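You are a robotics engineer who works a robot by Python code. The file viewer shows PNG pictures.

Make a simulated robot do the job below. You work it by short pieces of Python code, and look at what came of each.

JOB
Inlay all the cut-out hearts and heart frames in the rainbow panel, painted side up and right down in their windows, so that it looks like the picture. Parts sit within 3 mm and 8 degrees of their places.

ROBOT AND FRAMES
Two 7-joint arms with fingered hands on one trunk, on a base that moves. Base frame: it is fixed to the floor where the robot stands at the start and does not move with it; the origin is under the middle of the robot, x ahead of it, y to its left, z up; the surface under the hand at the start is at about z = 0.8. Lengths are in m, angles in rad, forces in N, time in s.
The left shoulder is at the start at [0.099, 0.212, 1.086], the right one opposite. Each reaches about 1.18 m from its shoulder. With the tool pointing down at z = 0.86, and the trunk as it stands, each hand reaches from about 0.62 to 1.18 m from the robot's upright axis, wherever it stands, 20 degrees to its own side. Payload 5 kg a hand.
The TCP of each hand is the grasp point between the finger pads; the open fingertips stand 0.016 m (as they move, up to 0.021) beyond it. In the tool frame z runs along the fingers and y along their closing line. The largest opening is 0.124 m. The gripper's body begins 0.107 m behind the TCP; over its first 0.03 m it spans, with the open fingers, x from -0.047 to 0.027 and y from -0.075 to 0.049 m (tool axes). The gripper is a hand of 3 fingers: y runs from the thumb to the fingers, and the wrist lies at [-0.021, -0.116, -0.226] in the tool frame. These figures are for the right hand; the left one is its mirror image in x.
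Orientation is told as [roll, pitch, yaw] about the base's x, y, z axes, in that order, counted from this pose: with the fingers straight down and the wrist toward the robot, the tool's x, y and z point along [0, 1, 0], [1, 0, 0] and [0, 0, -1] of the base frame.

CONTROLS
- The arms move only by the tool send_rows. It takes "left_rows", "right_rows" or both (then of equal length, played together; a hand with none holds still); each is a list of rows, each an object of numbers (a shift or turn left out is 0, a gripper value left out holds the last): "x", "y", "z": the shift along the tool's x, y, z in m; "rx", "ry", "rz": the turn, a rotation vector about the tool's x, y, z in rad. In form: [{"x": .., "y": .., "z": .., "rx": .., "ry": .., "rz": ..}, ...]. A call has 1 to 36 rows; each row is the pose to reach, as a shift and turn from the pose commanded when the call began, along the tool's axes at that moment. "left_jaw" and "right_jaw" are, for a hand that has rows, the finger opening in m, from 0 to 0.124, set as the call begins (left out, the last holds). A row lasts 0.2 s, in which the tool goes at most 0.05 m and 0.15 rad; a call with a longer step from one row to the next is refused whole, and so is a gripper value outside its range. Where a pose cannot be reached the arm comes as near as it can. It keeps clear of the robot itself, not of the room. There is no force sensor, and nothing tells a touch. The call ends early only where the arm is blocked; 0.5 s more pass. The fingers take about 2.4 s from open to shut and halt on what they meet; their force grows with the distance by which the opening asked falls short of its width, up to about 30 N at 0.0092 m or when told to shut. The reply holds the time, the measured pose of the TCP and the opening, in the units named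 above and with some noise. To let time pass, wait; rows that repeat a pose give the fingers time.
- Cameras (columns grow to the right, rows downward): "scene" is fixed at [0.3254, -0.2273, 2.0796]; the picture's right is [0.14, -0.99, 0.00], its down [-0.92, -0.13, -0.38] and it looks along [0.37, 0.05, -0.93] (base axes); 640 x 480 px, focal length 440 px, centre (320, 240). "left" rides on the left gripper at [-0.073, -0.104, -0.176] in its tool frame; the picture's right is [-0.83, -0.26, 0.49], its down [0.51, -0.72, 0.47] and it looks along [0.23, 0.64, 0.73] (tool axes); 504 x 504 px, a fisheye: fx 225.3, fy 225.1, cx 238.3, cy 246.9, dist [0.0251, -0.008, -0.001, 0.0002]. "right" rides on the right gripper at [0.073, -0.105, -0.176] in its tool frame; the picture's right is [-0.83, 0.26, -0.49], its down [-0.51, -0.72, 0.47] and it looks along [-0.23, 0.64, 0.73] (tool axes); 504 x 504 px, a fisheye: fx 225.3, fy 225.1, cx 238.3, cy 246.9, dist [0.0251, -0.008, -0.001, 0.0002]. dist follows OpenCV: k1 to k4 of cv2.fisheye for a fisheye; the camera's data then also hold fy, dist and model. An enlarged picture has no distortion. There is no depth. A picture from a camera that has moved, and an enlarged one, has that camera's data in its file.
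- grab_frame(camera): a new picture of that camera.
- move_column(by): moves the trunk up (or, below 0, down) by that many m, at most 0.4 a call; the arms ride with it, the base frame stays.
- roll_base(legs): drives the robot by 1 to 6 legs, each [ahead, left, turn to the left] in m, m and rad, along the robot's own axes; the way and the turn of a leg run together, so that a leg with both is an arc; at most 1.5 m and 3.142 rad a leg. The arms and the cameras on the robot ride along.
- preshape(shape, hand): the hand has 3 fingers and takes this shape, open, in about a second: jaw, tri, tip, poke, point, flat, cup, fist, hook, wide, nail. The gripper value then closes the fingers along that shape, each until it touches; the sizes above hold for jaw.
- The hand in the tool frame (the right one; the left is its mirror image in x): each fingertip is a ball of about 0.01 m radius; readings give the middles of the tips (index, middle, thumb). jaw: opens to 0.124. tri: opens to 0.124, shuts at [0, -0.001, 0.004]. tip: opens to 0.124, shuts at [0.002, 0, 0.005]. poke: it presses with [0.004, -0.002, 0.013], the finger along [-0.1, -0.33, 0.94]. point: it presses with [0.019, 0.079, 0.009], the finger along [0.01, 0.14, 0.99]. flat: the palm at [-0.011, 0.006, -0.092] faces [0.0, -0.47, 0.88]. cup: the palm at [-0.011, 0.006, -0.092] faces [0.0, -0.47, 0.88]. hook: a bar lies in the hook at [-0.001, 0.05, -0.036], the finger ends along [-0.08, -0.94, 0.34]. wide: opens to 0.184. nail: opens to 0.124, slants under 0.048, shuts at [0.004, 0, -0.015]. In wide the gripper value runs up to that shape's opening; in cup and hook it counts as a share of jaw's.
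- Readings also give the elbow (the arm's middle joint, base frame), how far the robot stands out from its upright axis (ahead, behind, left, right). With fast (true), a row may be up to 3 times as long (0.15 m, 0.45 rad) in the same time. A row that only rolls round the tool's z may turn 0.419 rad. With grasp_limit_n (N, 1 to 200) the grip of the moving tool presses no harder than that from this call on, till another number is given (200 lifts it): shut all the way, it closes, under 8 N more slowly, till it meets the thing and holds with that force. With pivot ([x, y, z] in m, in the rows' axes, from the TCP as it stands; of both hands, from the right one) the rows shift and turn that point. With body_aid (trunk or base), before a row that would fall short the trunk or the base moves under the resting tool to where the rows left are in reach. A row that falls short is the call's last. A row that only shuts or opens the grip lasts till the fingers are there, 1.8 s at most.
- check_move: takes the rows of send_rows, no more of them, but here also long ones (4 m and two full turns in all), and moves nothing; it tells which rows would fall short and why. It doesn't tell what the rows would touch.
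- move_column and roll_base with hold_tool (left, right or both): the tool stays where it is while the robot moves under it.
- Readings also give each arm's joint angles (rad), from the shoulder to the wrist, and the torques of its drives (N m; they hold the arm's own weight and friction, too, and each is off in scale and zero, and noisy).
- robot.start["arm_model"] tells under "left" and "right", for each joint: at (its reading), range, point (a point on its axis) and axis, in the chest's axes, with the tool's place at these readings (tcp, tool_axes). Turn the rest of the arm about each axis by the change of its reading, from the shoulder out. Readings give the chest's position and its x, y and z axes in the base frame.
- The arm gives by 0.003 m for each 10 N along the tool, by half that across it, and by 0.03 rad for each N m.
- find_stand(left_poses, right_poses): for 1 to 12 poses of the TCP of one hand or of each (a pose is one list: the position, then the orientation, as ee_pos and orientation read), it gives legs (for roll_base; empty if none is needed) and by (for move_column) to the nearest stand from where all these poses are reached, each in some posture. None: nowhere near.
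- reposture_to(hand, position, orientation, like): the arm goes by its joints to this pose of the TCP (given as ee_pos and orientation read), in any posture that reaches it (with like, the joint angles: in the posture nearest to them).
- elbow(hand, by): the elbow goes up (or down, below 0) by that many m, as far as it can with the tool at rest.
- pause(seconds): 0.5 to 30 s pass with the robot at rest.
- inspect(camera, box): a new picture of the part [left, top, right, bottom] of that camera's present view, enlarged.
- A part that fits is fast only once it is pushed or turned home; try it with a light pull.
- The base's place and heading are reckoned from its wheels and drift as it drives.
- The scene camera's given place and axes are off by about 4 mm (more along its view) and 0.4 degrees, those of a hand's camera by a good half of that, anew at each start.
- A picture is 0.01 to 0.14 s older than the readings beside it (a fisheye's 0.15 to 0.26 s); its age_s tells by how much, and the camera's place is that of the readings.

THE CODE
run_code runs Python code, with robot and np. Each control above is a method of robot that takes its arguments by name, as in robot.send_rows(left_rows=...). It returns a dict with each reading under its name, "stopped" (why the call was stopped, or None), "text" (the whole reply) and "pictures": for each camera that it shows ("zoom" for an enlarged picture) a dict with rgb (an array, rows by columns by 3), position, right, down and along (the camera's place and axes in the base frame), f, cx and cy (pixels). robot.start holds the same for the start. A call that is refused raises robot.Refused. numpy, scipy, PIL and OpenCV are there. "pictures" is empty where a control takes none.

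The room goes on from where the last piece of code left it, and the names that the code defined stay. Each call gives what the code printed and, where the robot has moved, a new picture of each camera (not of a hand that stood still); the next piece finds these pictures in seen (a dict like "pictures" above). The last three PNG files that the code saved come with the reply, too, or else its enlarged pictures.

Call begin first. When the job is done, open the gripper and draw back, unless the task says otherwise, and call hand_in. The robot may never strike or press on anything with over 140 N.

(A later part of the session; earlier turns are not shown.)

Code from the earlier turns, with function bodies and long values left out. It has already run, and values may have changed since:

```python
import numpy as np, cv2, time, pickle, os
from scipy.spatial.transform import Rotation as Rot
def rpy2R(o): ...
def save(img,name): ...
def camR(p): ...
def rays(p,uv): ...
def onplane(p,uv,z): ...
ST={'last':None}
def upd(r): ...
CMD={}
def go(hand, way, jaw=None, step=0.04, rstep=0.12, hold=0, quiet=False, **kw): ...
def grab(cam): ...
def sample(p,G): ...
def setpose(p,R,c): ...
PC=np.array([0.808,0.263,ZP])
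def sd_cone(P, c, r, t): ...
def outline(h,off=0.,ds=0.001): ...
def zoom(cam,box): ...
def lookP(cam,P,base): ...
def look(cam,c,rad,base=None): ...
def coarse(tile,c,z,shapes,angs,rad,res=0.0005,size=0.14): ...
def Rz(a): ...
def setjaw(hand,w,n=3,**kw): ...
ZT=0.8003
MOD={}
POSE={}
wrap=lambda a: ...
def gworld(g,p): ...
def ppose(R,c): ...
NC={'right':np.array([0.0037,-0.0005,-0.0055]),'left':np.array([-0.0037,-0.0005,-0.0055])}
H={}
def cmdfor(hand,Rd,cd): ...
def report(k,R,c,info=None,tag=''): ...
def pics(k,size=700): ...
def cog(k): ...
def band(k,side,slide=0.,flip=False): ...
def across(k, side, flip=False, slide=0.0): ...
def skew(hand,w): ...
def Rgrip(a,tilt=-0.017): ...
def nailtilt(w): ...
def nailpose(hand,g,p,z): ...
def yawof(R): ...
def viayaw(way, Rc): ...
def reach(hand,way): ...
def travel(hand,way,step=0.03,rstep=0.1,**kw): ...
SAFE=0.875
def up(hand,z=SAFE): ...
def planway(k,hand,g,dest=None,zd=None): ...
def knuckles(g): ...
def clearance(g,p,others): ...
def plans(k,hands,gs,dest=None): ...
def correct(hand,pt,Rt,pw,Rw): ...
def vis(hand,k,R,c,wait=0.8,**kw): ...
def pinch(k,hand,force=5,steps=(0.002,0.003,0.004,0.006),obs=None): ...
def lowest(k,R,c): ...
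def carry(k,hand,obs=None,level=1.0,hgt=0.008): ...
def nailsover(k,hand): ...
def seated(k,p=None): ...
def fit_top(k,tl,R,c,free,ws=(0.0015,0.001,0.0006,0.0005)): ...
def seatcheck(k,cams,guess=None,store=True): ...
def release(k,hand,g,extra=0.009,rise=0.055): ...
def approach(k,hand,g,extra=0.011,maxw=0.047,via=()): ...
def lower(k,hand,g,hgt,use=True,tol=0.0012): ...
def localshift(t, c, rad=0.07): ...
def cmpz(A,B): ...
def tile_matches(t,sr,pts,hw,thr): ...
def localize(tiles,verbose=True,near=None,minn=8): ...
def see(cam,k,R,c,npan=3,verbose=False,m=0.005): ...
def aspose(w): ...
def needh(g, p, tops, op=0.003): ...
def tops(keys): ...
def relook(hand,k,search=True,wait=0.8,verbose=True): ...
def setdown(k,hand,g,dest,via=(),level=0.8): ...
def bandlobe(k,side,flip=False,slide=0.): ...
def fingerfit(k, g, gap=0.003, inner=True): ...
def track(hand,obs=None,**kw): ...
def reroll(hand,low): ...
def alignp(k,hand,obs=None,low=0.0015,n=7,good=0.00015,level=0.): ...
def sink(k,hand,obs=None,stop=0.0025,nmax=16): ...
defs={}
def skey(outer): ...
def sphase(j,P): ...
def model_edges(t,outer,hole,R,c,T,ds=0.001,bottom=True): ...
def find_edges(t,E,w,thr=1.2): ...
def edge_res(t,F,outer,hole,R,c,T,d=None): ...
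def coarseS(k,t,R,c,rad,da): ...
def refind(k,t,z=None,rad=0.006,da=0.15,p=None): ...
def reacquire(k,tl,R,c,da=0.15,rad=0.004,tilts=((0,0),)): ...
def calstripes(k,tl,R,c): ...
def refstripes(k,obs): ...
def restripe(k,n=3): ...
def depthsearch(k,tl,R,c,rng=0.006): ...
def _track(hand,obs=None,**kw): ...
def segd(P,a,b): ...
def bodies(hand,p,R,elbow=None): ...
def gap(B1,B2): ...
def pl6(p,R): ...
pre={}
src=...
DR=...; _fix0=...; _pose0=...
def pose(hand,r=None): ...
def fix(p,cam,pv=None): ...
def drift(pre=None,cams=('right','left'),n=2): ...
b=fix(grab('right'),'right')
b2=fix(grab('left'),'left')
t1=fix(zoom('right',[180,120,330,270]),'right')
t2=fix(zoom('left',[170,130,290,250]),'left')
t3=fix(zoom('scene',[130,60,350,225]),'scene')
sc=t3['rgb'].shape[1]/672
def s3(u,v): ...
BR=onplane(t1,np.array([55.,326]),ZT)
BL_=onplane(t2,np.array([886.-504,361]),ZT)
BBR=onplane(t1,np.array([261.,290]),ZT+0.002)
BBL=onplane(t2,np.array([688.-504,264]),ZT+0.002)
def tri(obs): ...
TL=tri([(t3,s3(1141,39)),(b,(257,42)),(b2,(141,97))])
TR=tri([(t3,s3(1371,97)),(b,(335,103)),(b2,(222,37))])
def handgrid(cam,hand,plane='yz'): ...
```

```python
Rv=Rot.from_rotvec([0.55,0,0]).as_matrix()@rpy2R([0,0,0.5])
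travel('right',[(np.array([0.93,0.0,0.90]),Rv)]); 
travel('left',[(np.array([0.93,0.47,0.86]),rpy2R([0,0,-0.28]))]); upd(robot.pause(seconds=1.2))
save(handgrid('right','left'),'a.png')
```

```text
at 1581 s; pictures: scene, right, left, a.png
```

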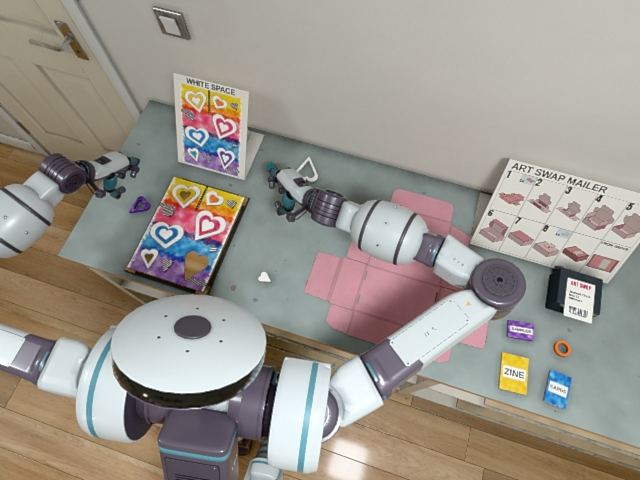

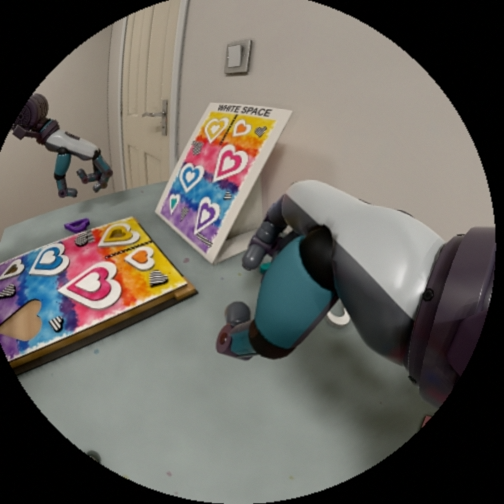

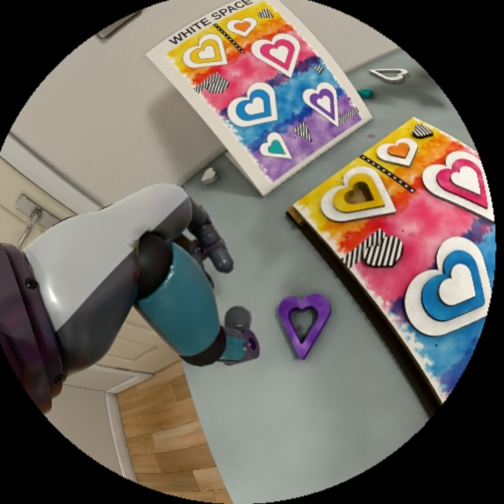

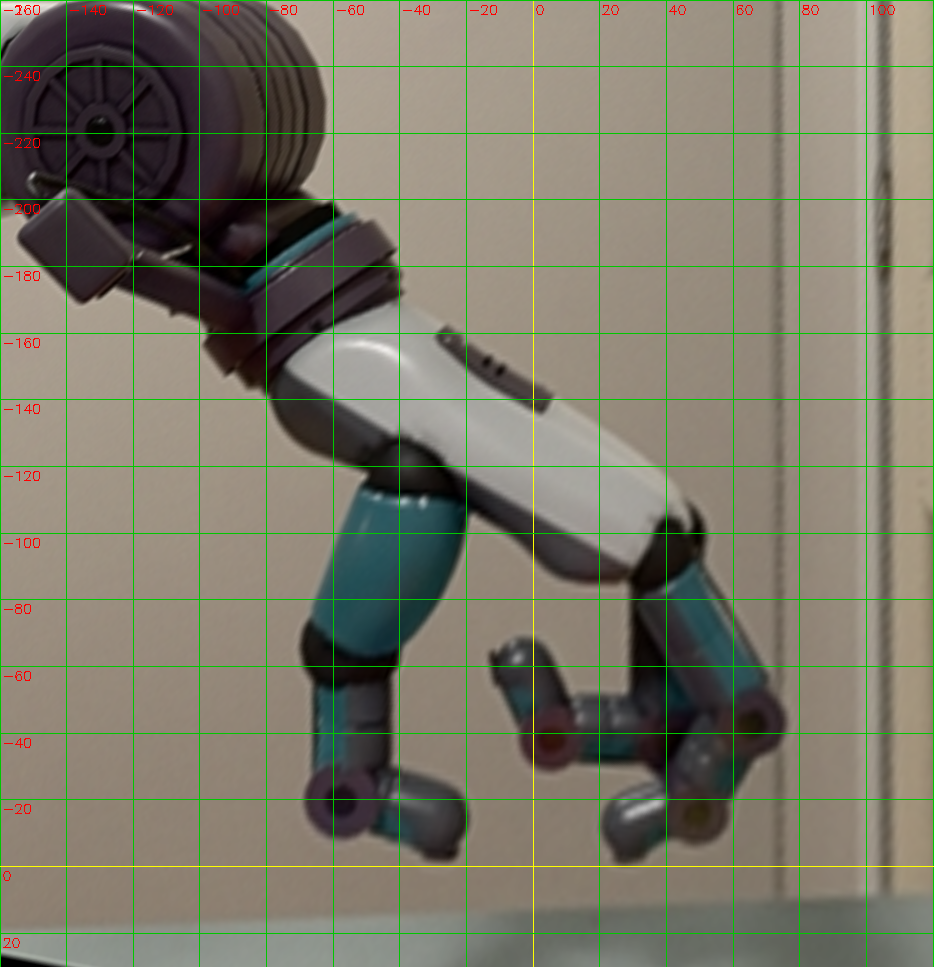

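```python
src=r'''
def hspheres(hand,w=0.038):
    d=(w-0.038)/2; s=1 if hand=='right' else -1; out=[]
    ch=[[(5,30+d*1e3,-15,10),(7,49+d*900,-15,11),(11,66+d*500,-42,11),(15,42,-97,13)],[(-13,-4,-60,10),(-14,5,-38,10),(-19,42,-38,11),(-22,38,-95,13)],
        [(3,-30-d*1e3,-15,10),(3,-57-d*900,-19,12),(3,-56-d*500,-62,15),(5,-38,-118,19)],[(13,33,-104,18),(10,-55,-148,23)],[(-20,33,-104,18),(-16,-55,-148,23)],
        [(-10,-68,-170,36),(-21,-116,-226,58)],[(20,-85,-172,10),(78,-118,-186,22)]]
    for c_ in ch:
        c_=np.array(c_,float)/1000
        for a,b in zip(c_[:-1],c_[1:]): out+=list(np.linspace(a,b,5))
    out=np.array(out); out[:,0]*=s; return out
WN=np.array([0.9866,-0.1632,0]); WD=1.2031
_q=np.array([[1.030,0.124,0.80],[1.068,0.361,0.80],[1.216,0.337,1.068],[1.178,0.100,1.068]])
_u,_v=np.meshgrid(np.linspace(0,1,50),np.linspace(0,1,60)); _u=_u.ravel()[:,None]; _v=_v.ravel()[:,None]
CARD=(_q[0]*(1-_u)+_q[1]*_u)*(1-_v)+(_q[3]*(1-_u)+_q[2]*_u)*_v
_e=[]
for f in np.linspace(0.19,0.81,14):
    a=_q[0]*(1-f)+_q[1]*f; top=a+(_q[3]-_q[0])*0.85; back=a+WN*0.19
    for s in np.linspace(0,1,25):
        for t in (np.linspace(0,1,15) if f in (0.19,0.81) or abs(f-0.81)<1e-6 else [1.]): _e.append((a*(1-t)+back*t)*(1-s)+top*s)
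EASEL=np.array(_e)
from scipy.spatial import cKDTree
_tc,_te=cKDTree(CARD),cKDTree(EASEL)
def roomgap(hand,p,R,w=0.038):
    S=hspheres(hand,w); P=S[:,:3]@R.T+p
    return np.array([(_tc.query(P)[0]-S[:,3]).min(),(_te.query(P)[0]-S[:,3]).min(),(WD-P@WN-S[:,3]).min()])
def tipnotch(k,flip=False):
    h=MOD[k]['outer']; P,N=outline(h,0,0.0005); d=np.abs(sd_cone(P,h[0:2],h[2],h[6:8])-sd_cone(P,h[3:5],h[5],h[6:8]))+(np.linalg.norm(P-h[6:8],axis=1)<0.008)
    a=P[np.argmin(d)]; b=h[6:8]; n=(b-a)/np.linalg.norm(b-a); a=a-n*0.0025; b=b-n*0.001; c=(a+b)/2; y=-n if flip else n; w=np.linalg.norm(a-b)
    return dict(c=c,a=np.arctan2(y[1],y[0]),w=w,y=y,balls=np.array([c+y*(w/2+0.007)]*2+[c-y*(w/2+0.007)]),name='tipnotch'+('f' if flip else ''))
'''
open('lib30.py','w').write(src); exec(src)
for j,gs in [('V0',[band('V0',s,flip=f) for s in 'LR' for f in (False,True)]),('T1',[across('T1',s,f) for s in 'LRW' for f in (False,True)]+[tipnotch('T1',f) for f in (0,1)]),('Y2',[across('Y2',s,f) for s in 'LRW' for f in (False,True)]+[tipnotch('Y2',f) for f in (0,1)])]:
    for g_ in gs:
        for h_ in ('right','left'):
            if j=='Y2' and h_=='right' or j=='V0' and h_=='left': continue
            w_=g_['w']+0.007; gp=np.min([roomgap(h_,*nailpose(h_,g_,POSE[j],z),w_) for z in (ZT+0.007,ZT+0.035)],0)
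            print(j,h_,g_['name'],'w %.0f'%(g_['w']*1000),'yaw %.2f'%gworld(g_,POSE[j])[1],'card/easel/wall',np.round(gp*1000))
```

```text
V0 right bandL w 7 yaw 2.08 card/easel/wall [155. 198. -45.]
V0 right bandLf w 7 yaw -1.06 card/easel/wall [41. 87. 54.]
V0 right bandR w 8 yaw -2.07 card/easel/wall [-20.  25. -31.]
V0 right bandRf w 8 yaw 1.07 card/easel/wall [111. 141.  60.]
T1 right acrossL w 26 yaw 2.15 card/easel/wall [ 10.  56. -15.]
T1 left acrossL w 26 yaw 2.15 card/easel/wall [  6.  52. -22.]
T1 right acrossLf w 26 yaw -0.99 card/easel/wall [10. 35. 82.]
T1 left acrossLf w 26 yaw -0.99 card/easel/wall [11. 44. 83.]
T1 right acrossR w 27 yaw -2.02 card/easel/wall [-23. -22.   7.]
T1 left acrossR w 27 yaw -2.02 card/easel/wall [-53. -51.  30.]
T1 right acrossRf w 27 yaw 1.12 card/easel/wall [13. 42. 89.]
T1 left acrossRf w 27 yaw 1.12 card/easel/wall [15. 44. 73.]
T1 right acrossW w 28 yaw 1.55 card/easel/wall [ 0. 41. 49.]
T1 left acrossW w 28 yaw 1.55 card/easel/wall [ 4. 39. 24.]
T1 right acrossWf w 28 yaw -1.59 card/easel/wall [-16. -16.  57.]
T1 left acrossWf w 28 yaw -1.59 card/easel/wall [-11.  -7.  83.]
T1 right tipnotch w 32 yaw 0.10 card/easel/wall [38. 80. 59.]
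T1 left tipnotch w 32 yaw 0.10 card/easel/wall [22. 63. 57.]
T1 right tipnotchf w 32 yaw -3.04 card/easel/wall [-13.  28. -39.]
T1 left tipnotchf w 32 yaw -3.04 card/easel/wall [ 16.   7. -49.]
Y2 left acrossL w 31 yaw -2.45 card/easel/wall [ 26.  41. -79.]
Y2 left acrossLf w 31 yaw 0.70 card/easel/wall [-22.  -8.  16.]
Y2 left acrossR w 32 yaw -0.78 card/easel/wall [44. 49.  3.]
Y2 left acrossRf w 32 yaw 2.36 card/easel/wall [  25.   33. -100.]
Y2 left acrossW w 36 yaw 3.06 card/easel/wall [  21.   49. -113.]
Y2 left acrossWf w 36 yaw -0.08 card/easel/wall [ 12.  43. -10.]
Y2 left tipnotch w 30 yaw 1.47 card/easel/wall [-55. -54. -39.]
Y2 left tipnotchf w 30 yaw -1.67 card/easel/wall [38. 26.  1.]
at 1581 s; pictures: none, as the robot has not moved
```

```python
src=r'''
from scipy.spatial.transform import Slerp
def waygap(hand,way,w=0.038):
    p0,Rc=CMD.get(hand) or pose(hand); way=viayaw([(p0,Rc)]+list(way),Rc); out=[]
    for (a,A),(b,B) in zip(way[:-1],way[1:]):
        sl=Slerp([0,1],Rot.from_matrix([A,B])); out.append(np.min([roomgap(hand,np.asarray(a)*(1-s)+np.asarray(b)*s,sl(s).as_matrix(),w) for s in np.linspace(0,1,15)],0))
    return np.round(np.min(out,0)*1000)
'''
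open('lib31.py','w').write(src); exec(src)
travel('left',[(np.array([0.90,0.52,0.92]),rpy2R([0,0,-0.6]))])
travel('right',[(np.array([0.93,-0.08,0.90]),rpy2R([0,0,0.]))])
k='V0';hand='right';g=band(k,'L',flip=True); ST['goodinl']={}
dest=np.array([0.93,-0.07,POSE[k][2]+1.6])
plans(k,['right'],[g],dest=dest)
via=[(np.array([0.98,-0.10,0.88]),rpy2R([0,0,-1.0]))]
print(waygap(hand,via+planway(k,hand,g,dest,ZT)[1:],0.02))
print(np.round(MOD[k]['outer']*1000,1),np.round(MOD[k]['hole']*1000,1),g)
```

```text
V0 right bandLf w 7  yaw -1.06 -> 0.54 pick 95 T1 place 3 S4 OK
[41. 87. 53.]
[ 24.5  18.1  19.4  21.2 -17.5  22.8 -53.1   0.3] [ 17.2  12.7  14.1  14.9 -12.3  16.5 -38.2   0.2] {'c': array([-0.0022,  0.0224]), 'a': np.float64(2.0431839992659953), 'w': np.float64(0.006861977922183075), 'y': array([-0.455 ,  0.8905]), 'balls': array([[-0.007 ,  0.0317],
       [-0.007 ,  0.0317],
       [ 0.0025,  0.0132]]), 'name': 'bandLf'}
at 1585 s; pictures: scene, right, left
```

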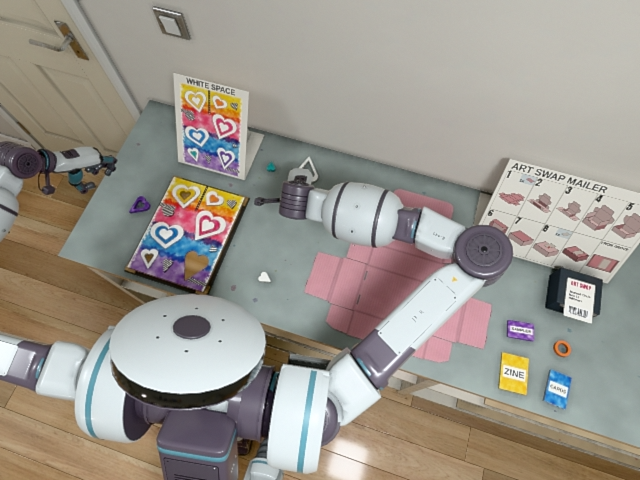

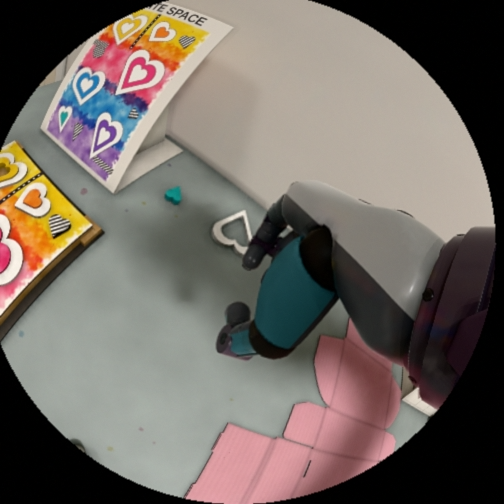

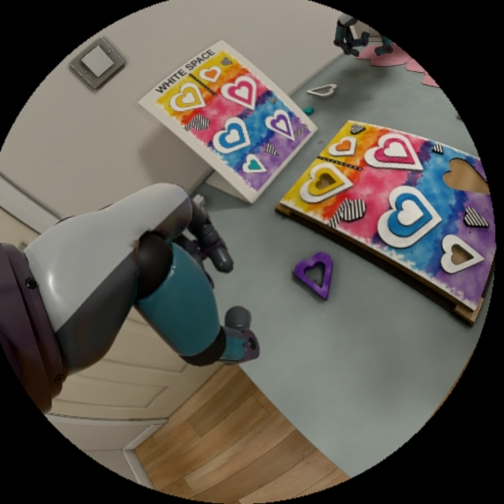

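```python
info=approach(k,hand,g,extra=0.010,via=via)
a0=pics(k,700)
lower(k,hand,g,0.0015,tol=0.0011)
save(np.hstack(a0+pics(k,700)),'a.png')
```

```text
height fix 0.25
  seen V0 [ 1.0967 -0.077  -3.1048] moved [ 1.2988  0.2135 -0.4359] inl 0.71 med 0.08 loc None
  at 14.9 nails off [ 0.9905 -0.1701  0.2677] part moved [-1.6256 -0.3349  0.3605] inl 0.68 grip 0.0177
  at 1.5 nails off [ 0.3311 -0.3519 -0.0006] part moved [-0.7266 -1.1931 -0.4391] inl 0.69 grip 0.0177
at 1594 s; pictures: scene, right, a.png
```

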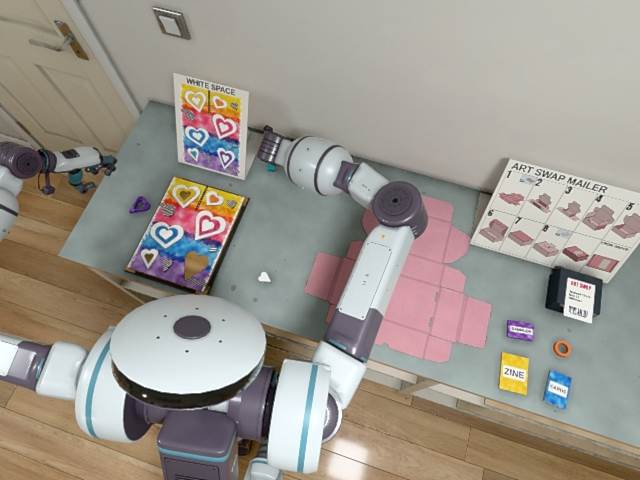

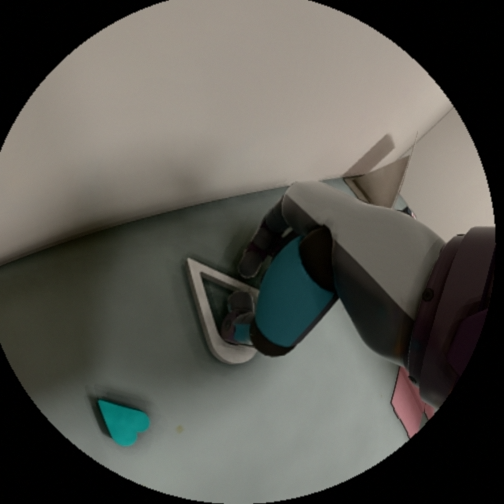

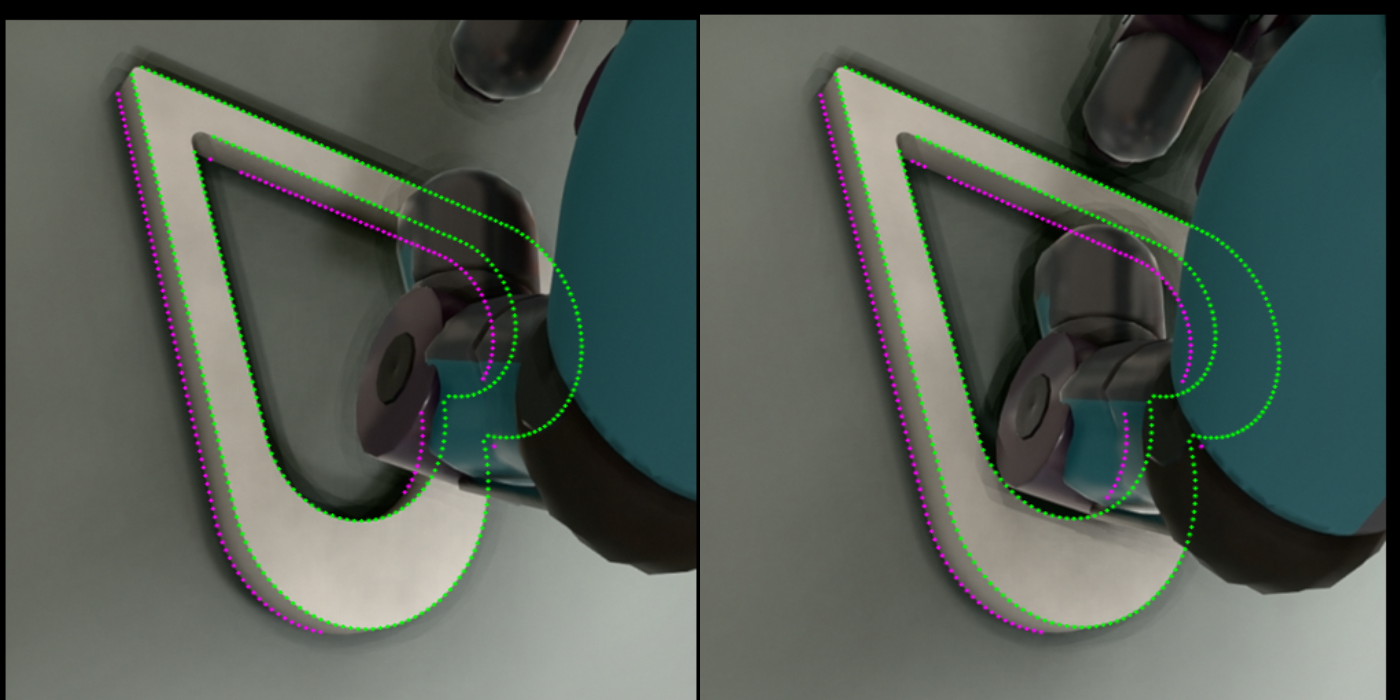

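```python
ims=pinch(k,hand,force=5,steps=(0.003,0.004,0.006))
save(np.hstack(ims),'a.png')
```

```text
height fix 0.78
  seen V0 [ 1.0956 -0.0778 -3.0997] moved [-1.1761 -0.8384  5.1375] inl 0.67 med 0.16 loc None
  grip 0.0018 [[0.0061, 0.0094, -0.0139], [-0.0126, -0.0044, -0.0676], [0.003, -0.0132, -0.0169]]
  lift: nails 5.7 bottom 0.7..3.9 tilt(tool x,y) [0.033 0.024] in hand [ 10.  -22.6 -10.8] inl 0.66 grip 0.0012
  reacquired: inl 0.26 -> 0.65
  lift: nails 10.3 bottom 0.2..10.6 tilt(tool x,y) [ 0.11  -0.036] in hand [  9.9 -23.4  -8.2] inl 0.65 grip 0.0012
  lift: nails 15.4 bottom 3.5..16.2 tilt(tool x,y) [ 0.135 -0.055] in hand [  9.9 -23.4  -7.3] inl 0.66 grip 0.0012
at 1601 s; pictures: scene, right, a.png
```

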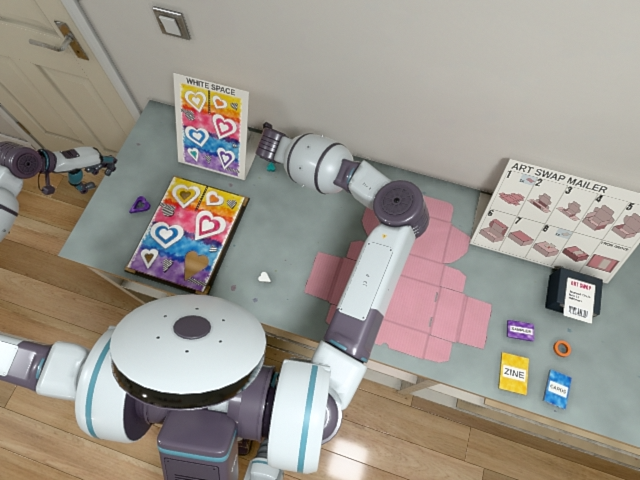

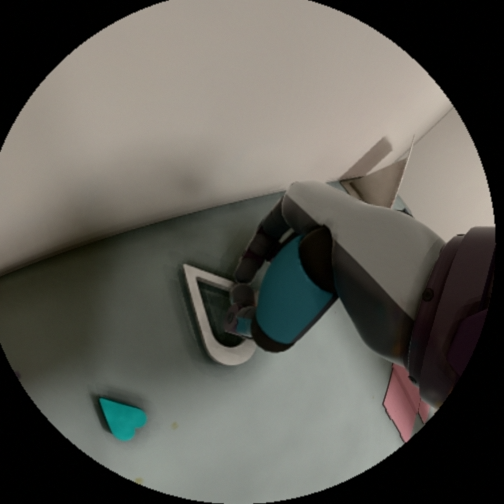

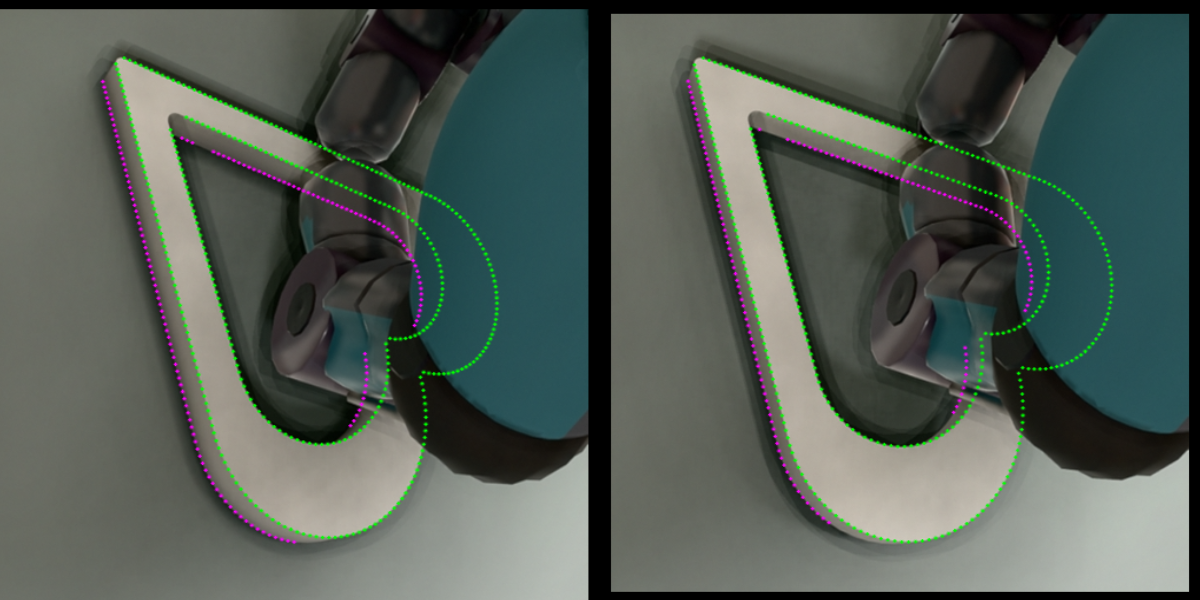

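```python
for i in range(3):
    R,c,info=track(hand,wait=1.5); pt,Rt=ST['pt']; lo=lowest(k,R,c); print((Rt.T@R[:,2])[:2],H[hand]['c']*1000,info['inl'],(np.array(lo)-ZT)*1000)
```

```text
[ 0.1351 -0.0555] [  9.8775 -23.4585  -7.441 ] 0.6609195402298851 [ 3.5712 16.3259]
[ 0.1347 -0.0555] [  9.8964 -23.3931  -7.34  ] 0.6628352490421456 [ 3.473  16.2023]
[ 0.1346 -0.0549] [  9.8877 -23.4645  -7.427 ] 0.6647509578544061 [ 3.5765 16.2661]
at 1606 s; pictures: scene, 4630_zoom.png, 4633_zoom.png, 4636_zoom.png
```

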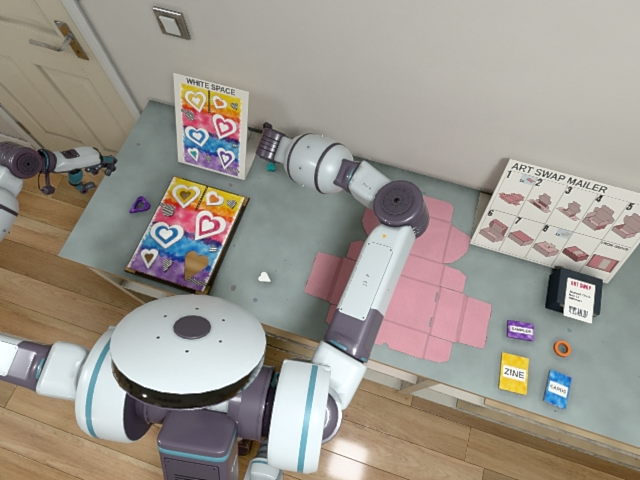

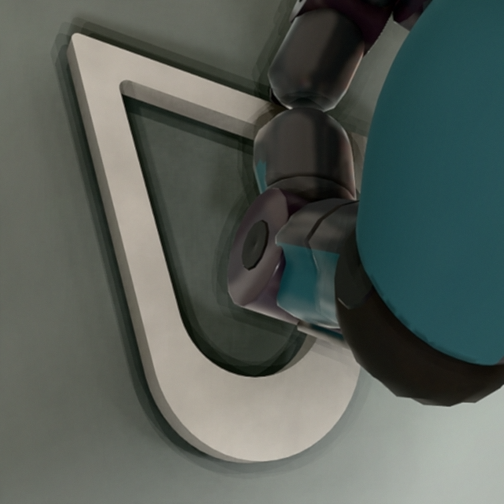

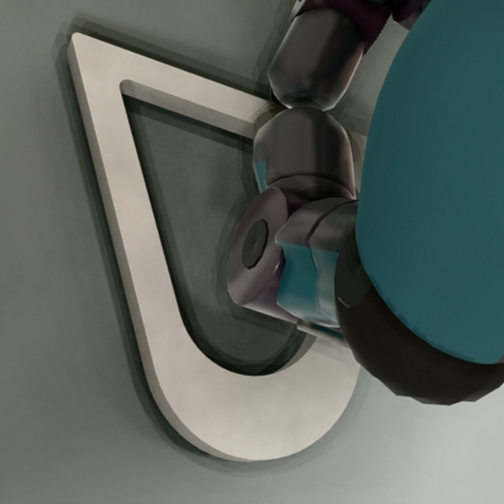

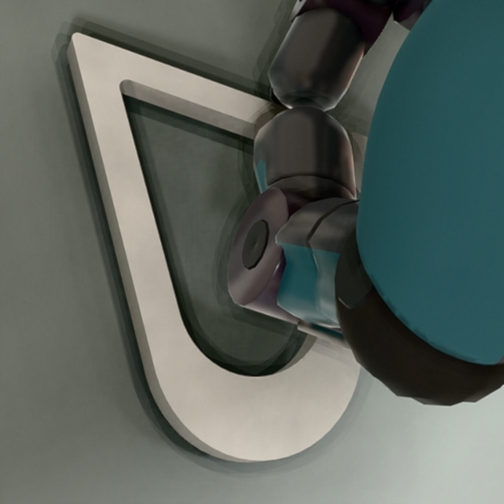

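```python
src=r'''
def setlow(k,hand,g,dest,via=(),level=0.8,h=0.022,extra=0.008,check=0.008):
    R,c,_=ST['fit']; ax=np.cross(R[:,2],[0,0,1]); Rk=Rot.from_rotvec(ax*level).as_matrix()@R; Rd=Rz(wrap(dest[2]-ppose(Rk,c)[2]))@Rk
    cd=np.r_[dest[:2],ZT+MOD[k]['T']]; pc,Rc=CMD[hand]
    way=[(pc+[0,0,max(0,ZT+h-lowest(k,R,c)[0])],Rc)]+list(via)+[cmdfor(hand,Rd,cd+[0,0,h]),cmdfor(hand,Rd,cd+[0,0,0.008])]
    gp=waygap(hand,way,g['w']); print('  gaps',gp); assert gp.min()>=check*1000
    travel(hand,way,step=0.015,rstep=0.07)
    R,c,info=track(hand,wait=1.0,st=0.08,ws=(0.0025,0.0015,0.001,0.0006,0.0005)); lo=lowest(k,R,c); pt,Rt=ST['pt']; nz=(pt+Rt@NC[hand])[2]-ZT
    print('  over spot: bottom %.1f..%.1f nails %.1f inl %.2f'%((lo[0]-ZT)*1000,(lo[1]-ZT)*1000,nz*1000,info['inl'])); assert info['inl']>0.25
    dz=min((lo[0]+lo[1])/2-ZT-0.0002,nz-0.0015)
    pc,Rc=CMD[hand]; go(hand,[(pc-[0,0,dz],Rc)],step=0.003,quiet=True); upd(robot.pause(seconds=0.5))
    POSE[k]=ppose(R,c)
    setjaw(hand,min(g['w']+extra,0.052),5); upd(robot.pause(seconds=0.5))
    pc,Rc=CMD[hand]; go(hand,[(pc+[0,0,0.012],Rc),(pc+[0,0,0.035],Rc)],step=0.012,quiet=True); H.pop(hand,None)
    R,c,info,pt,Rt=relook(hand,k); POSE[k]=ppose(R,c); return info
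'''
open('lib32.py','w').write(src); exec(src)
info=setlow(k,hand,g,dest,level=0.7,h=0.025)
save(np.hstack(pics(k,700)),'a.png')
```

```text
gaps [43. 88. 56.]
  over spot: bottom 1.8..12.1 nails 12.7 inl 0.62
  seen V0 [ 0.9281 -0.0691 -1.4925] moved [ 0.0204 -0.0818  6.505 ] inl 0.72 med 0.20 loc (60, array([ 1.4, -0.4, -0.5]))
at 1618 s; pictures: scene, right, a.png
```

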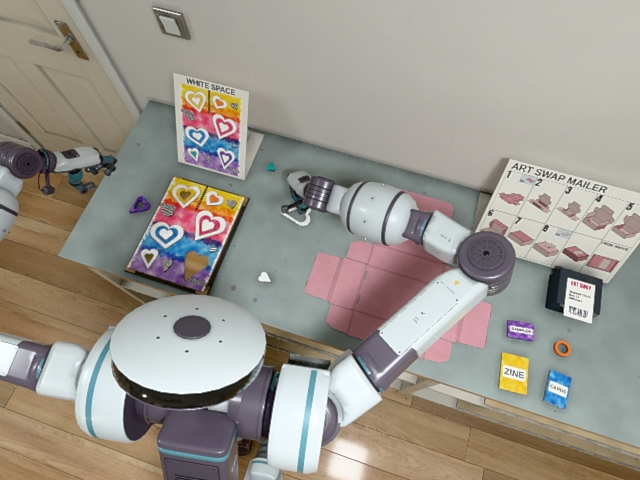

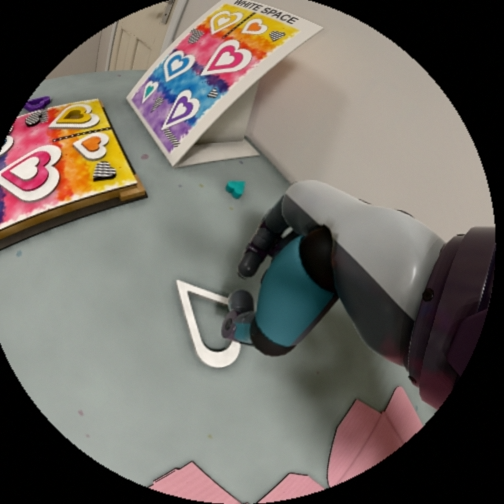

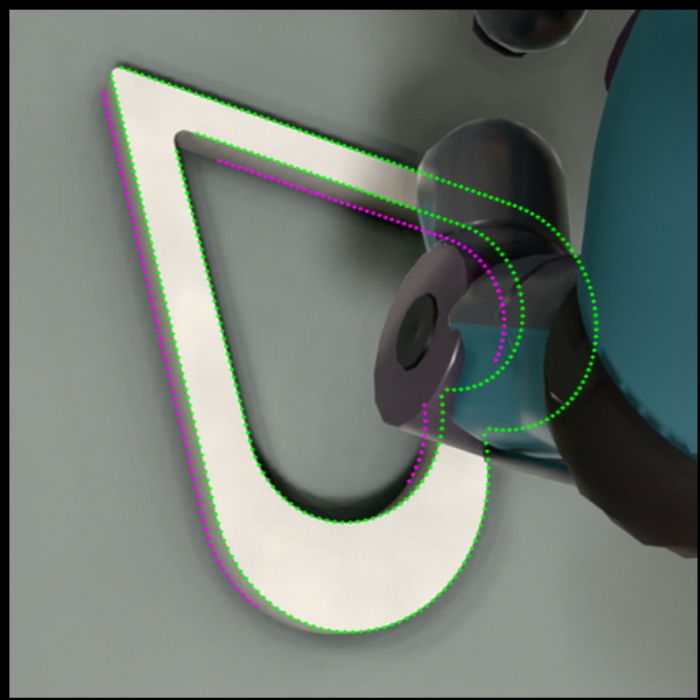

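```python
travel('right',[up('right',0.86),(np.array([0.98,-0.05,0.86]),rpy2R([0,0,0.3]))])
k='T1'; R,c,info,pt,Rt=relook('right',k); POSE[k]=ppose(R,c); save(np.hstack(pics(k,600)),'a.png')
def leanpose(hand,g,p,z,lean):
    pp,R=nailpose(hand,g,p,z); n=pp+R@NC[hand]; R2=R@Rot.from_rotvec([0,lean,0]).as_matrix(); return n-R2@NC[hand],R2
for g_ in (across(k,'L',True),across(k,'R',True),tipnotch(k)):
    for lean in (-0.15,0,0.15):
        out=[]
        for z in (ZT+0.006,ZT+0.03):
            p_,R_=leanpose('right',g_,POSE[k],z,lean); S=hspheres('right',g_['w']+0.006); P=S[:,:3]@R_.T+p_; d=_tc.query(P)[0]-S[:,3]; i=np.argmin(d); out.append((round(d[i]*1000),np.round(S[i,:3]*1000)))
        print(g_['name'],lean,out,reach('right',[(p_+[0,-0.05,0],R_),(p_,R_),leanpose('right',g_,POSE[k],ZT,lean)])[1][:90])
```

```text
seen T1 [ 1.0908  0.0444 -3.0438] moved [    0.1803    -0.4135 -6283.6807] inl 0.98 med 0.15 loc (58, array([ 1.2, -0.1, -0.1]))
acrossLf -0.15 [(2, array([  78., -118., -186.])), (6, array([  3., -54., -62.]))] every row is in reach
acrossLf 0 [(10, array([  3., -54., -62.])), (12, array([  3., -54., -40.]))] every row is in reach
acrossLf 0.15 [(16, array([  3., -54., -51.])), (16, array([  3., -54., -30.]))] every row is in reach
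acrossRf -0.15 [(12, array([ 14.,  48., -83.])), (8, array([ 14.,  48., -83.]))] right hand would fall short: row 1, 2, 3 (row 1: joint 7 at its end (1 is at the shoulder)
acrossRf 0 [(19, array([ 15.,  42., -97.])), (14, array([ 14.,  48., -83.]))] right hand would fall short: row 1, 2, 3 (row 1: joint 7 at its end (1 is at the shoulder)
acrossRf 0.15 [(29, array([ 15.,  42., -97.])), (22, array([ 14.,  48., -83.]))] right hand would fall short: row 1, 2, 3 (row 1: joint 7 at its end (1 is at the shoulder)
tipnotch -0.15 [(25, array([  12.,   11., -115.])), (23, array([  12.,   11., -115.]))] every row is in reach
tipnotch 0 [(40, array([  12.,   11., -115.])), (39, array([  12.,   11., -115.]))] every row is in reach
tipnotch 0.15 [(57, array([  12.,   11., -115.])), (55, array([  13.,   33., -104.]))] every row is in reach
at 1620 s; pictures: scene, right, a.png
```

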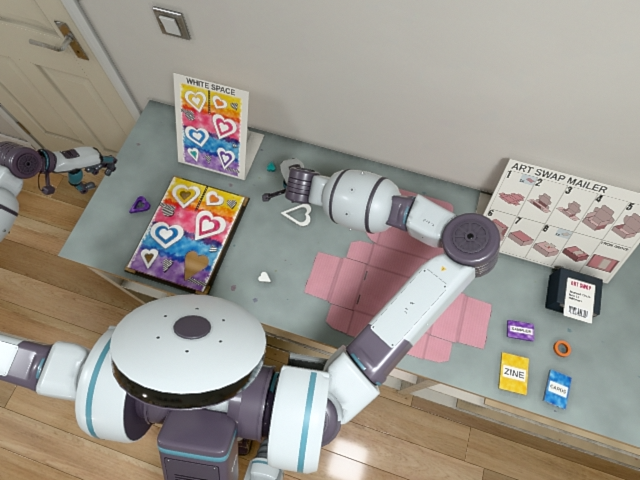

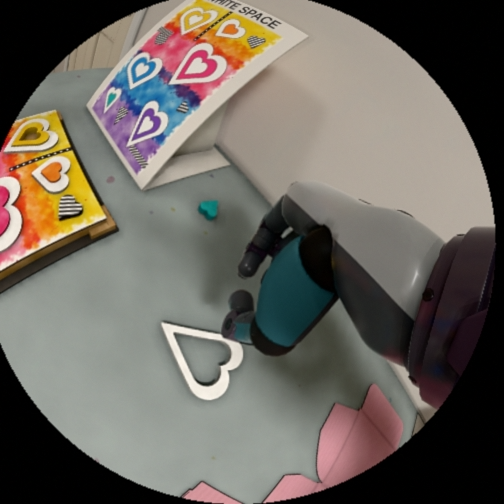

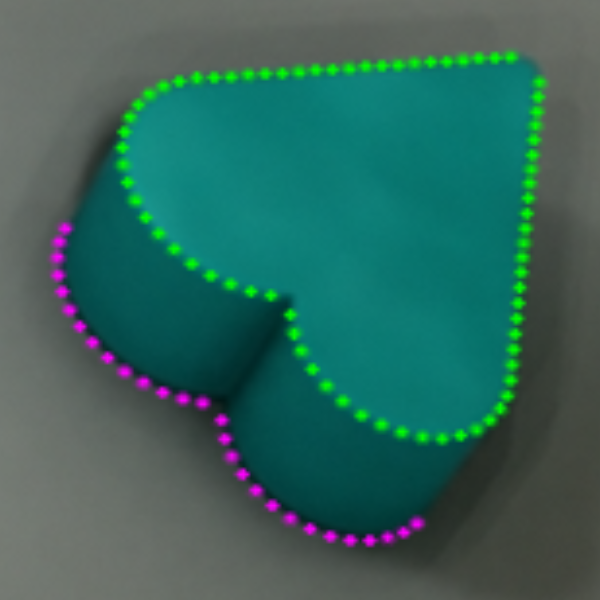

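```python
hand='right'; g=tipnotch(k); ST['goodinl']={}
gp=waygap(hand,planway(k,hand,g)[:3],0.04); print(gp); assert gp.min()>15
info=approach(k,hand,g,extra=0.008)
lower(k,hand,g,0.005,tol=0.0009)
save(np.hstack(pics(k,700)),'a.png')
```

```text
[35. 80. 59.]
  height fix -0.20
  seen T1 [ 1.0906  0.0451 -3.0447] moved [-0.1986  0.6652 -0.8979] inl 0.65 med 0.15 loc None
  at 17.9 nails off [-0.6244 -0.338  -0.1004] part moved [-0.8717 -1.4054  1.674 ] inl 0.71 grip 0.0397
  at 5.0 nails off [ 0.5436 -0.5082  0.5689] part moved [-0.9221 -1.4736 -0.6697] inl 0.79 grip 0.0397
at 1627 s; pictures: scene, right, a.png
```

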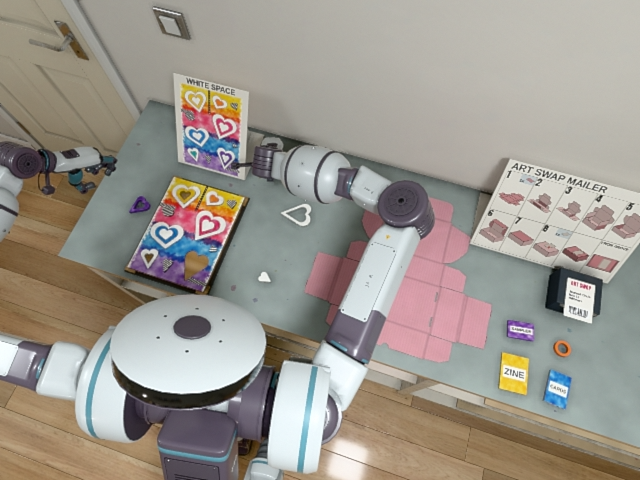

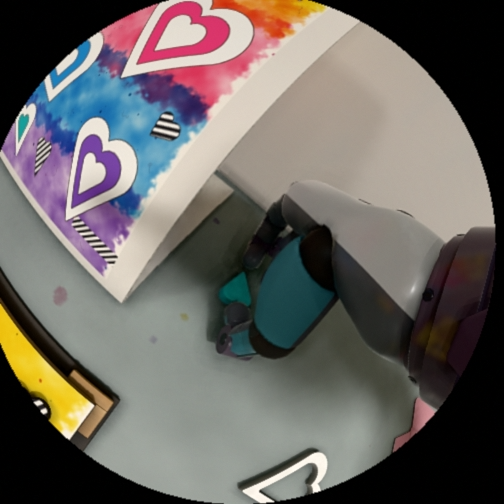

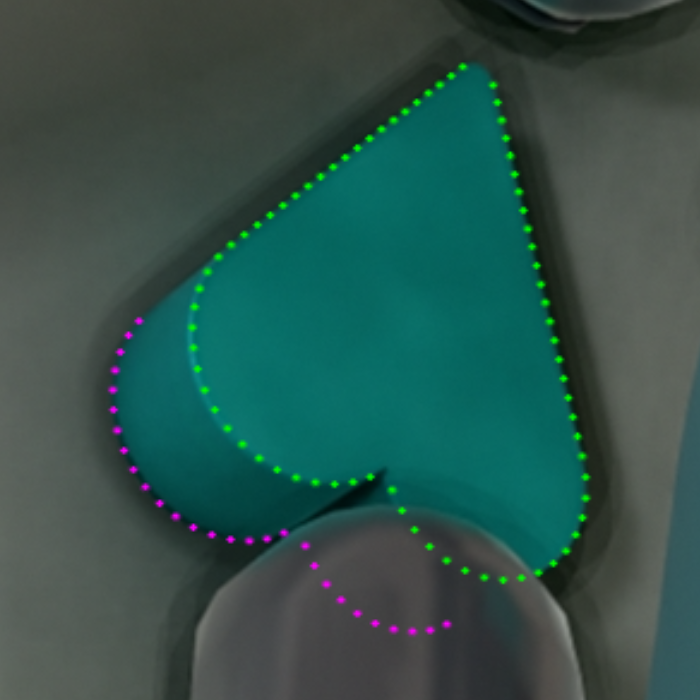

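```python
ims=pinch(k,hand,force=3,steps=(0.003,0.003))
for i in range(2):
    R,c,info=track(hand,wait=1.5); pt,Rt=ST['pt']; lo=lowest(k,R,c); print(ppose(R,c),(Rt.T@R[:,2])[:2],H[hand]['c']*1000,info['inl'],(np.array(lo)-ZT)*1000)
save(np.hstack(ims+pics(k,600)),'a.png')
```

```text
height fix 1.75
  seen T1 [ 1.0887  0.0389 -2.9416] moved [ -1.914   -6.1861 103.112 ] inl 0.13 med 1.42 loc None
  grip 0.0059 [[0.0062, 0.01, -0.0151], [-0.0113, -0.004, -0.0641], [0.0032, -0.0171, -0.0171]]
  reacquired: inl 0.25 -> 0.30
  lift: nails 7.8 bottom -4.6..-1.2 tilt(tool x,y) [0.102 0.082] in hand [-2.8 -2.4 -5.3] inl 0.30 grip 0.0037
  reacquired: inl 0.22 -> 0.25
  lift: nails 10.9 bottom -2.0..2.5 tilt(tool x,y) [ 0.158 -0.019] in hand [-3.  -2.1 -6. ] inl 0.25 grip 0.0037
  reacquired: inl 0.21 -> 0.30
[ 1.0948  0.0364 -3.0841] [ 0.3196 -0.1037] [-5.2559  0.7361 -0.5433] 0.3 [-10.1295  -1.0636]
  reacquired: inl 0.30 -> 0.37
[1.0962 0.035  3.1252] [ 0.3393 -0.0854] [-6.6385  2.0737  2.1486] 0.37 [-12.9592  -3.5819]
at 1635 s; pictures: scene, right, a.png
```

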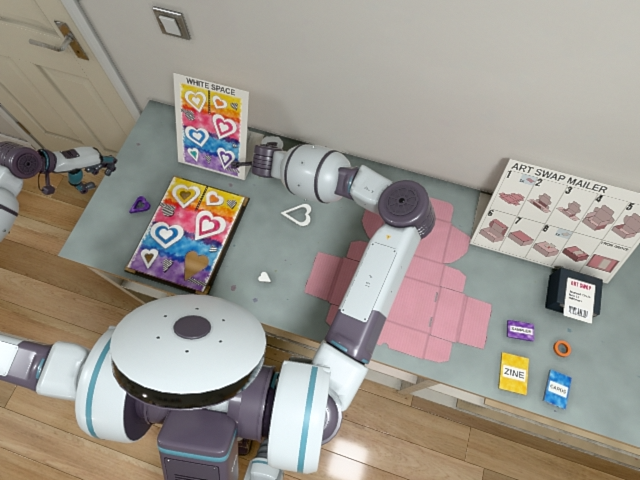

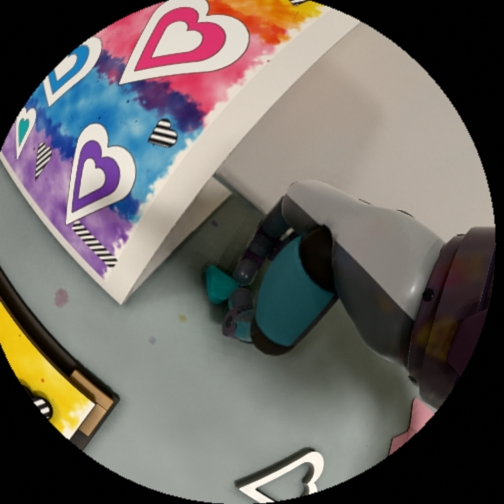

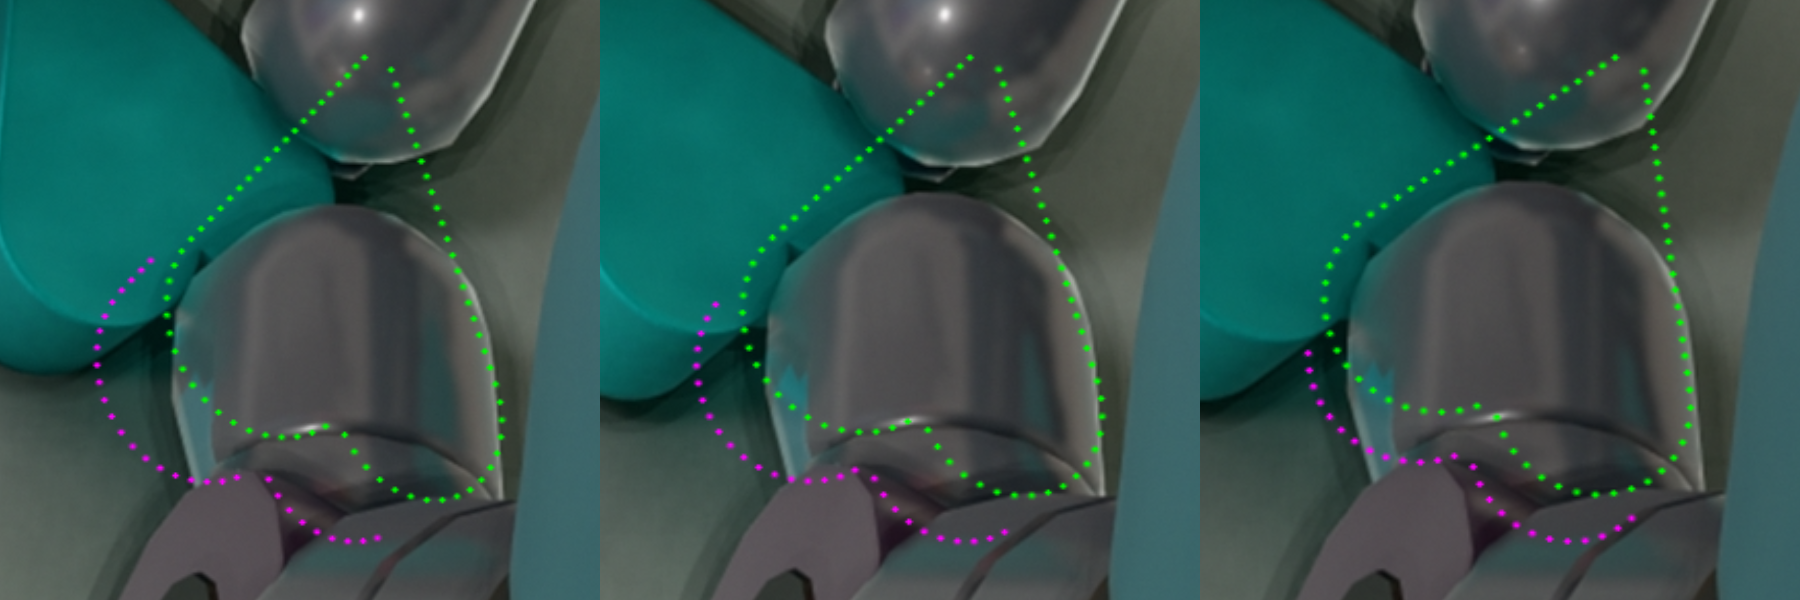

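```python
pc,Rc=CMD[hand]; go(hand,[(pc-[0,0,0.006],Rc)],step=0.003,quiet=True); upd(robot.pause(seconds=0.5))
setjaw(hand,0.022,5); upd(robot.pause(seconds=0.5)); H.pop(hand,None)
pc,Rc=CMD[hand]; go(hand,[(pc+[0,0,0.012],Rc),(pc+[0,0,0.03],Rc),(pc+[-0.03,-0.03,0.035],Rc)],step=0.012,quiet=True); upd(robot.pause(seconds=1.0))
b=fix(grab(hand),hand); c0=np.array([1.09,0.058,ZT+MOD[k]['T']]); t=fix(look(hand,c0,0.045,base=b),hand)
bb=coarse(t,c0,c0[2],[[MOD[k]['outer']]],np.arange(-np.pi,np.pi,0.05),0.02,res=0.0005,size=0.14)[0]; print(bb)
POSE[k]=np.array(bb[2:5]); R,c,info,pt,Rt=relook(hand,k,wait=0); POSE[k]=ppose(R,c)
save(np.hstack(pics(k,700)),'a.png')
```

```text
(np.float64(6.927309948513865), 0, np.float64(1.0875000000000001), np.float64(0.0655), np.float64(-2.091592653589797))
  height fix -1.22
  seen T1 [ 1.0871  0.0653 -2.1085] moved [ -0.4083  -0.1996 -16.9062] inl 0.83 med 0.35 loc None
at 1642 s; pictures: scene, right, a.png
```

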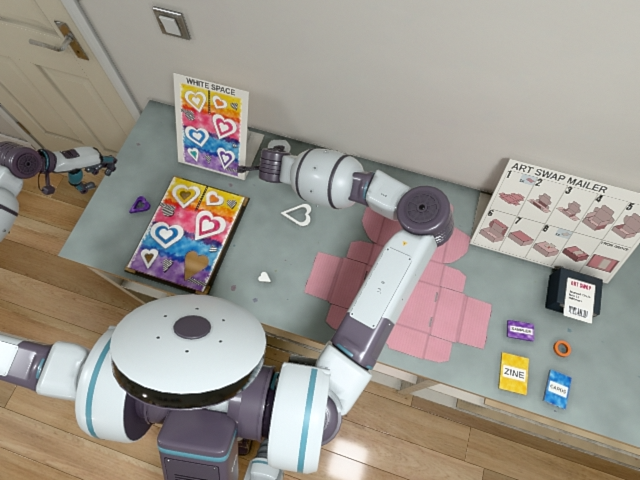

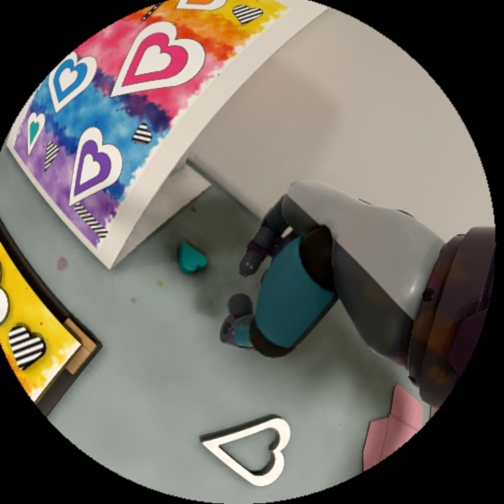

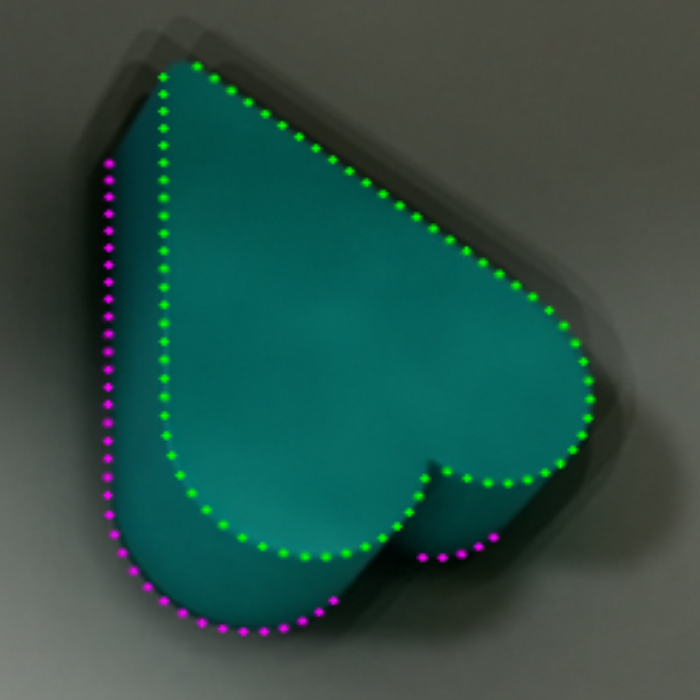

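```python
src=r'''
def nailpose(hand,g,p,z):
    c,a=gworld(g,p); Rw=Rgrip(a-skew(hand,g['w']),nailtilt(g['w']))@Rot.from_rotvec([0,g.get('lean',0.),0]).as_matrix(); return np.r_[c,z]-Rw@NC[hand],Rw
'''
open('lib33.py','w').write(src); exec(src)
for lean in (0,0.05,0.1,0.15):
    g=across(k,'L',True); g['lean']=lean
    print(lean,gworld(g,POSE[k]),[np.round(roomgap(hand,*nailpose(hand,g,POSE[k],z),0.033)*1000) for z in (ZT+0.005,ZT+0.03,SAFE)],waygap(hand,planway(k,hand,g)[:3],0.033))
```

```text
0 (array([1.0825, 0.0623]), np.float64(-0.05433074849049291)) [array([25., 69., 71.]), array([25., 69., 71.]), array([24., 69., 71.])] [24. 69. 71.]
0.05 (array([1.0825, 0.0623]), np.float64(-0.05433074849049291)) [array([30., 74., 71.]), array([30., 74., 71.]), array([29., 74., 71.])] [29. 74. 71.]
0.1 (array([1.0825, 0.0623]), np.float64(-0.05433074849049291)) [array([35., 79., 71.]), array([36., 79., 71.]), array([34., 79., 71.])] [34. 79. 71.]
0.15 (array([1.0825, 0.0623]), np.float64(-0.05433074849049291)) [array([41., 82., 70.]), array([41., 82., 70.]), array([39., 82., 70.])] [38. 82. 70.]
at 1642 s; pictures: none, as the robot has not moved
```

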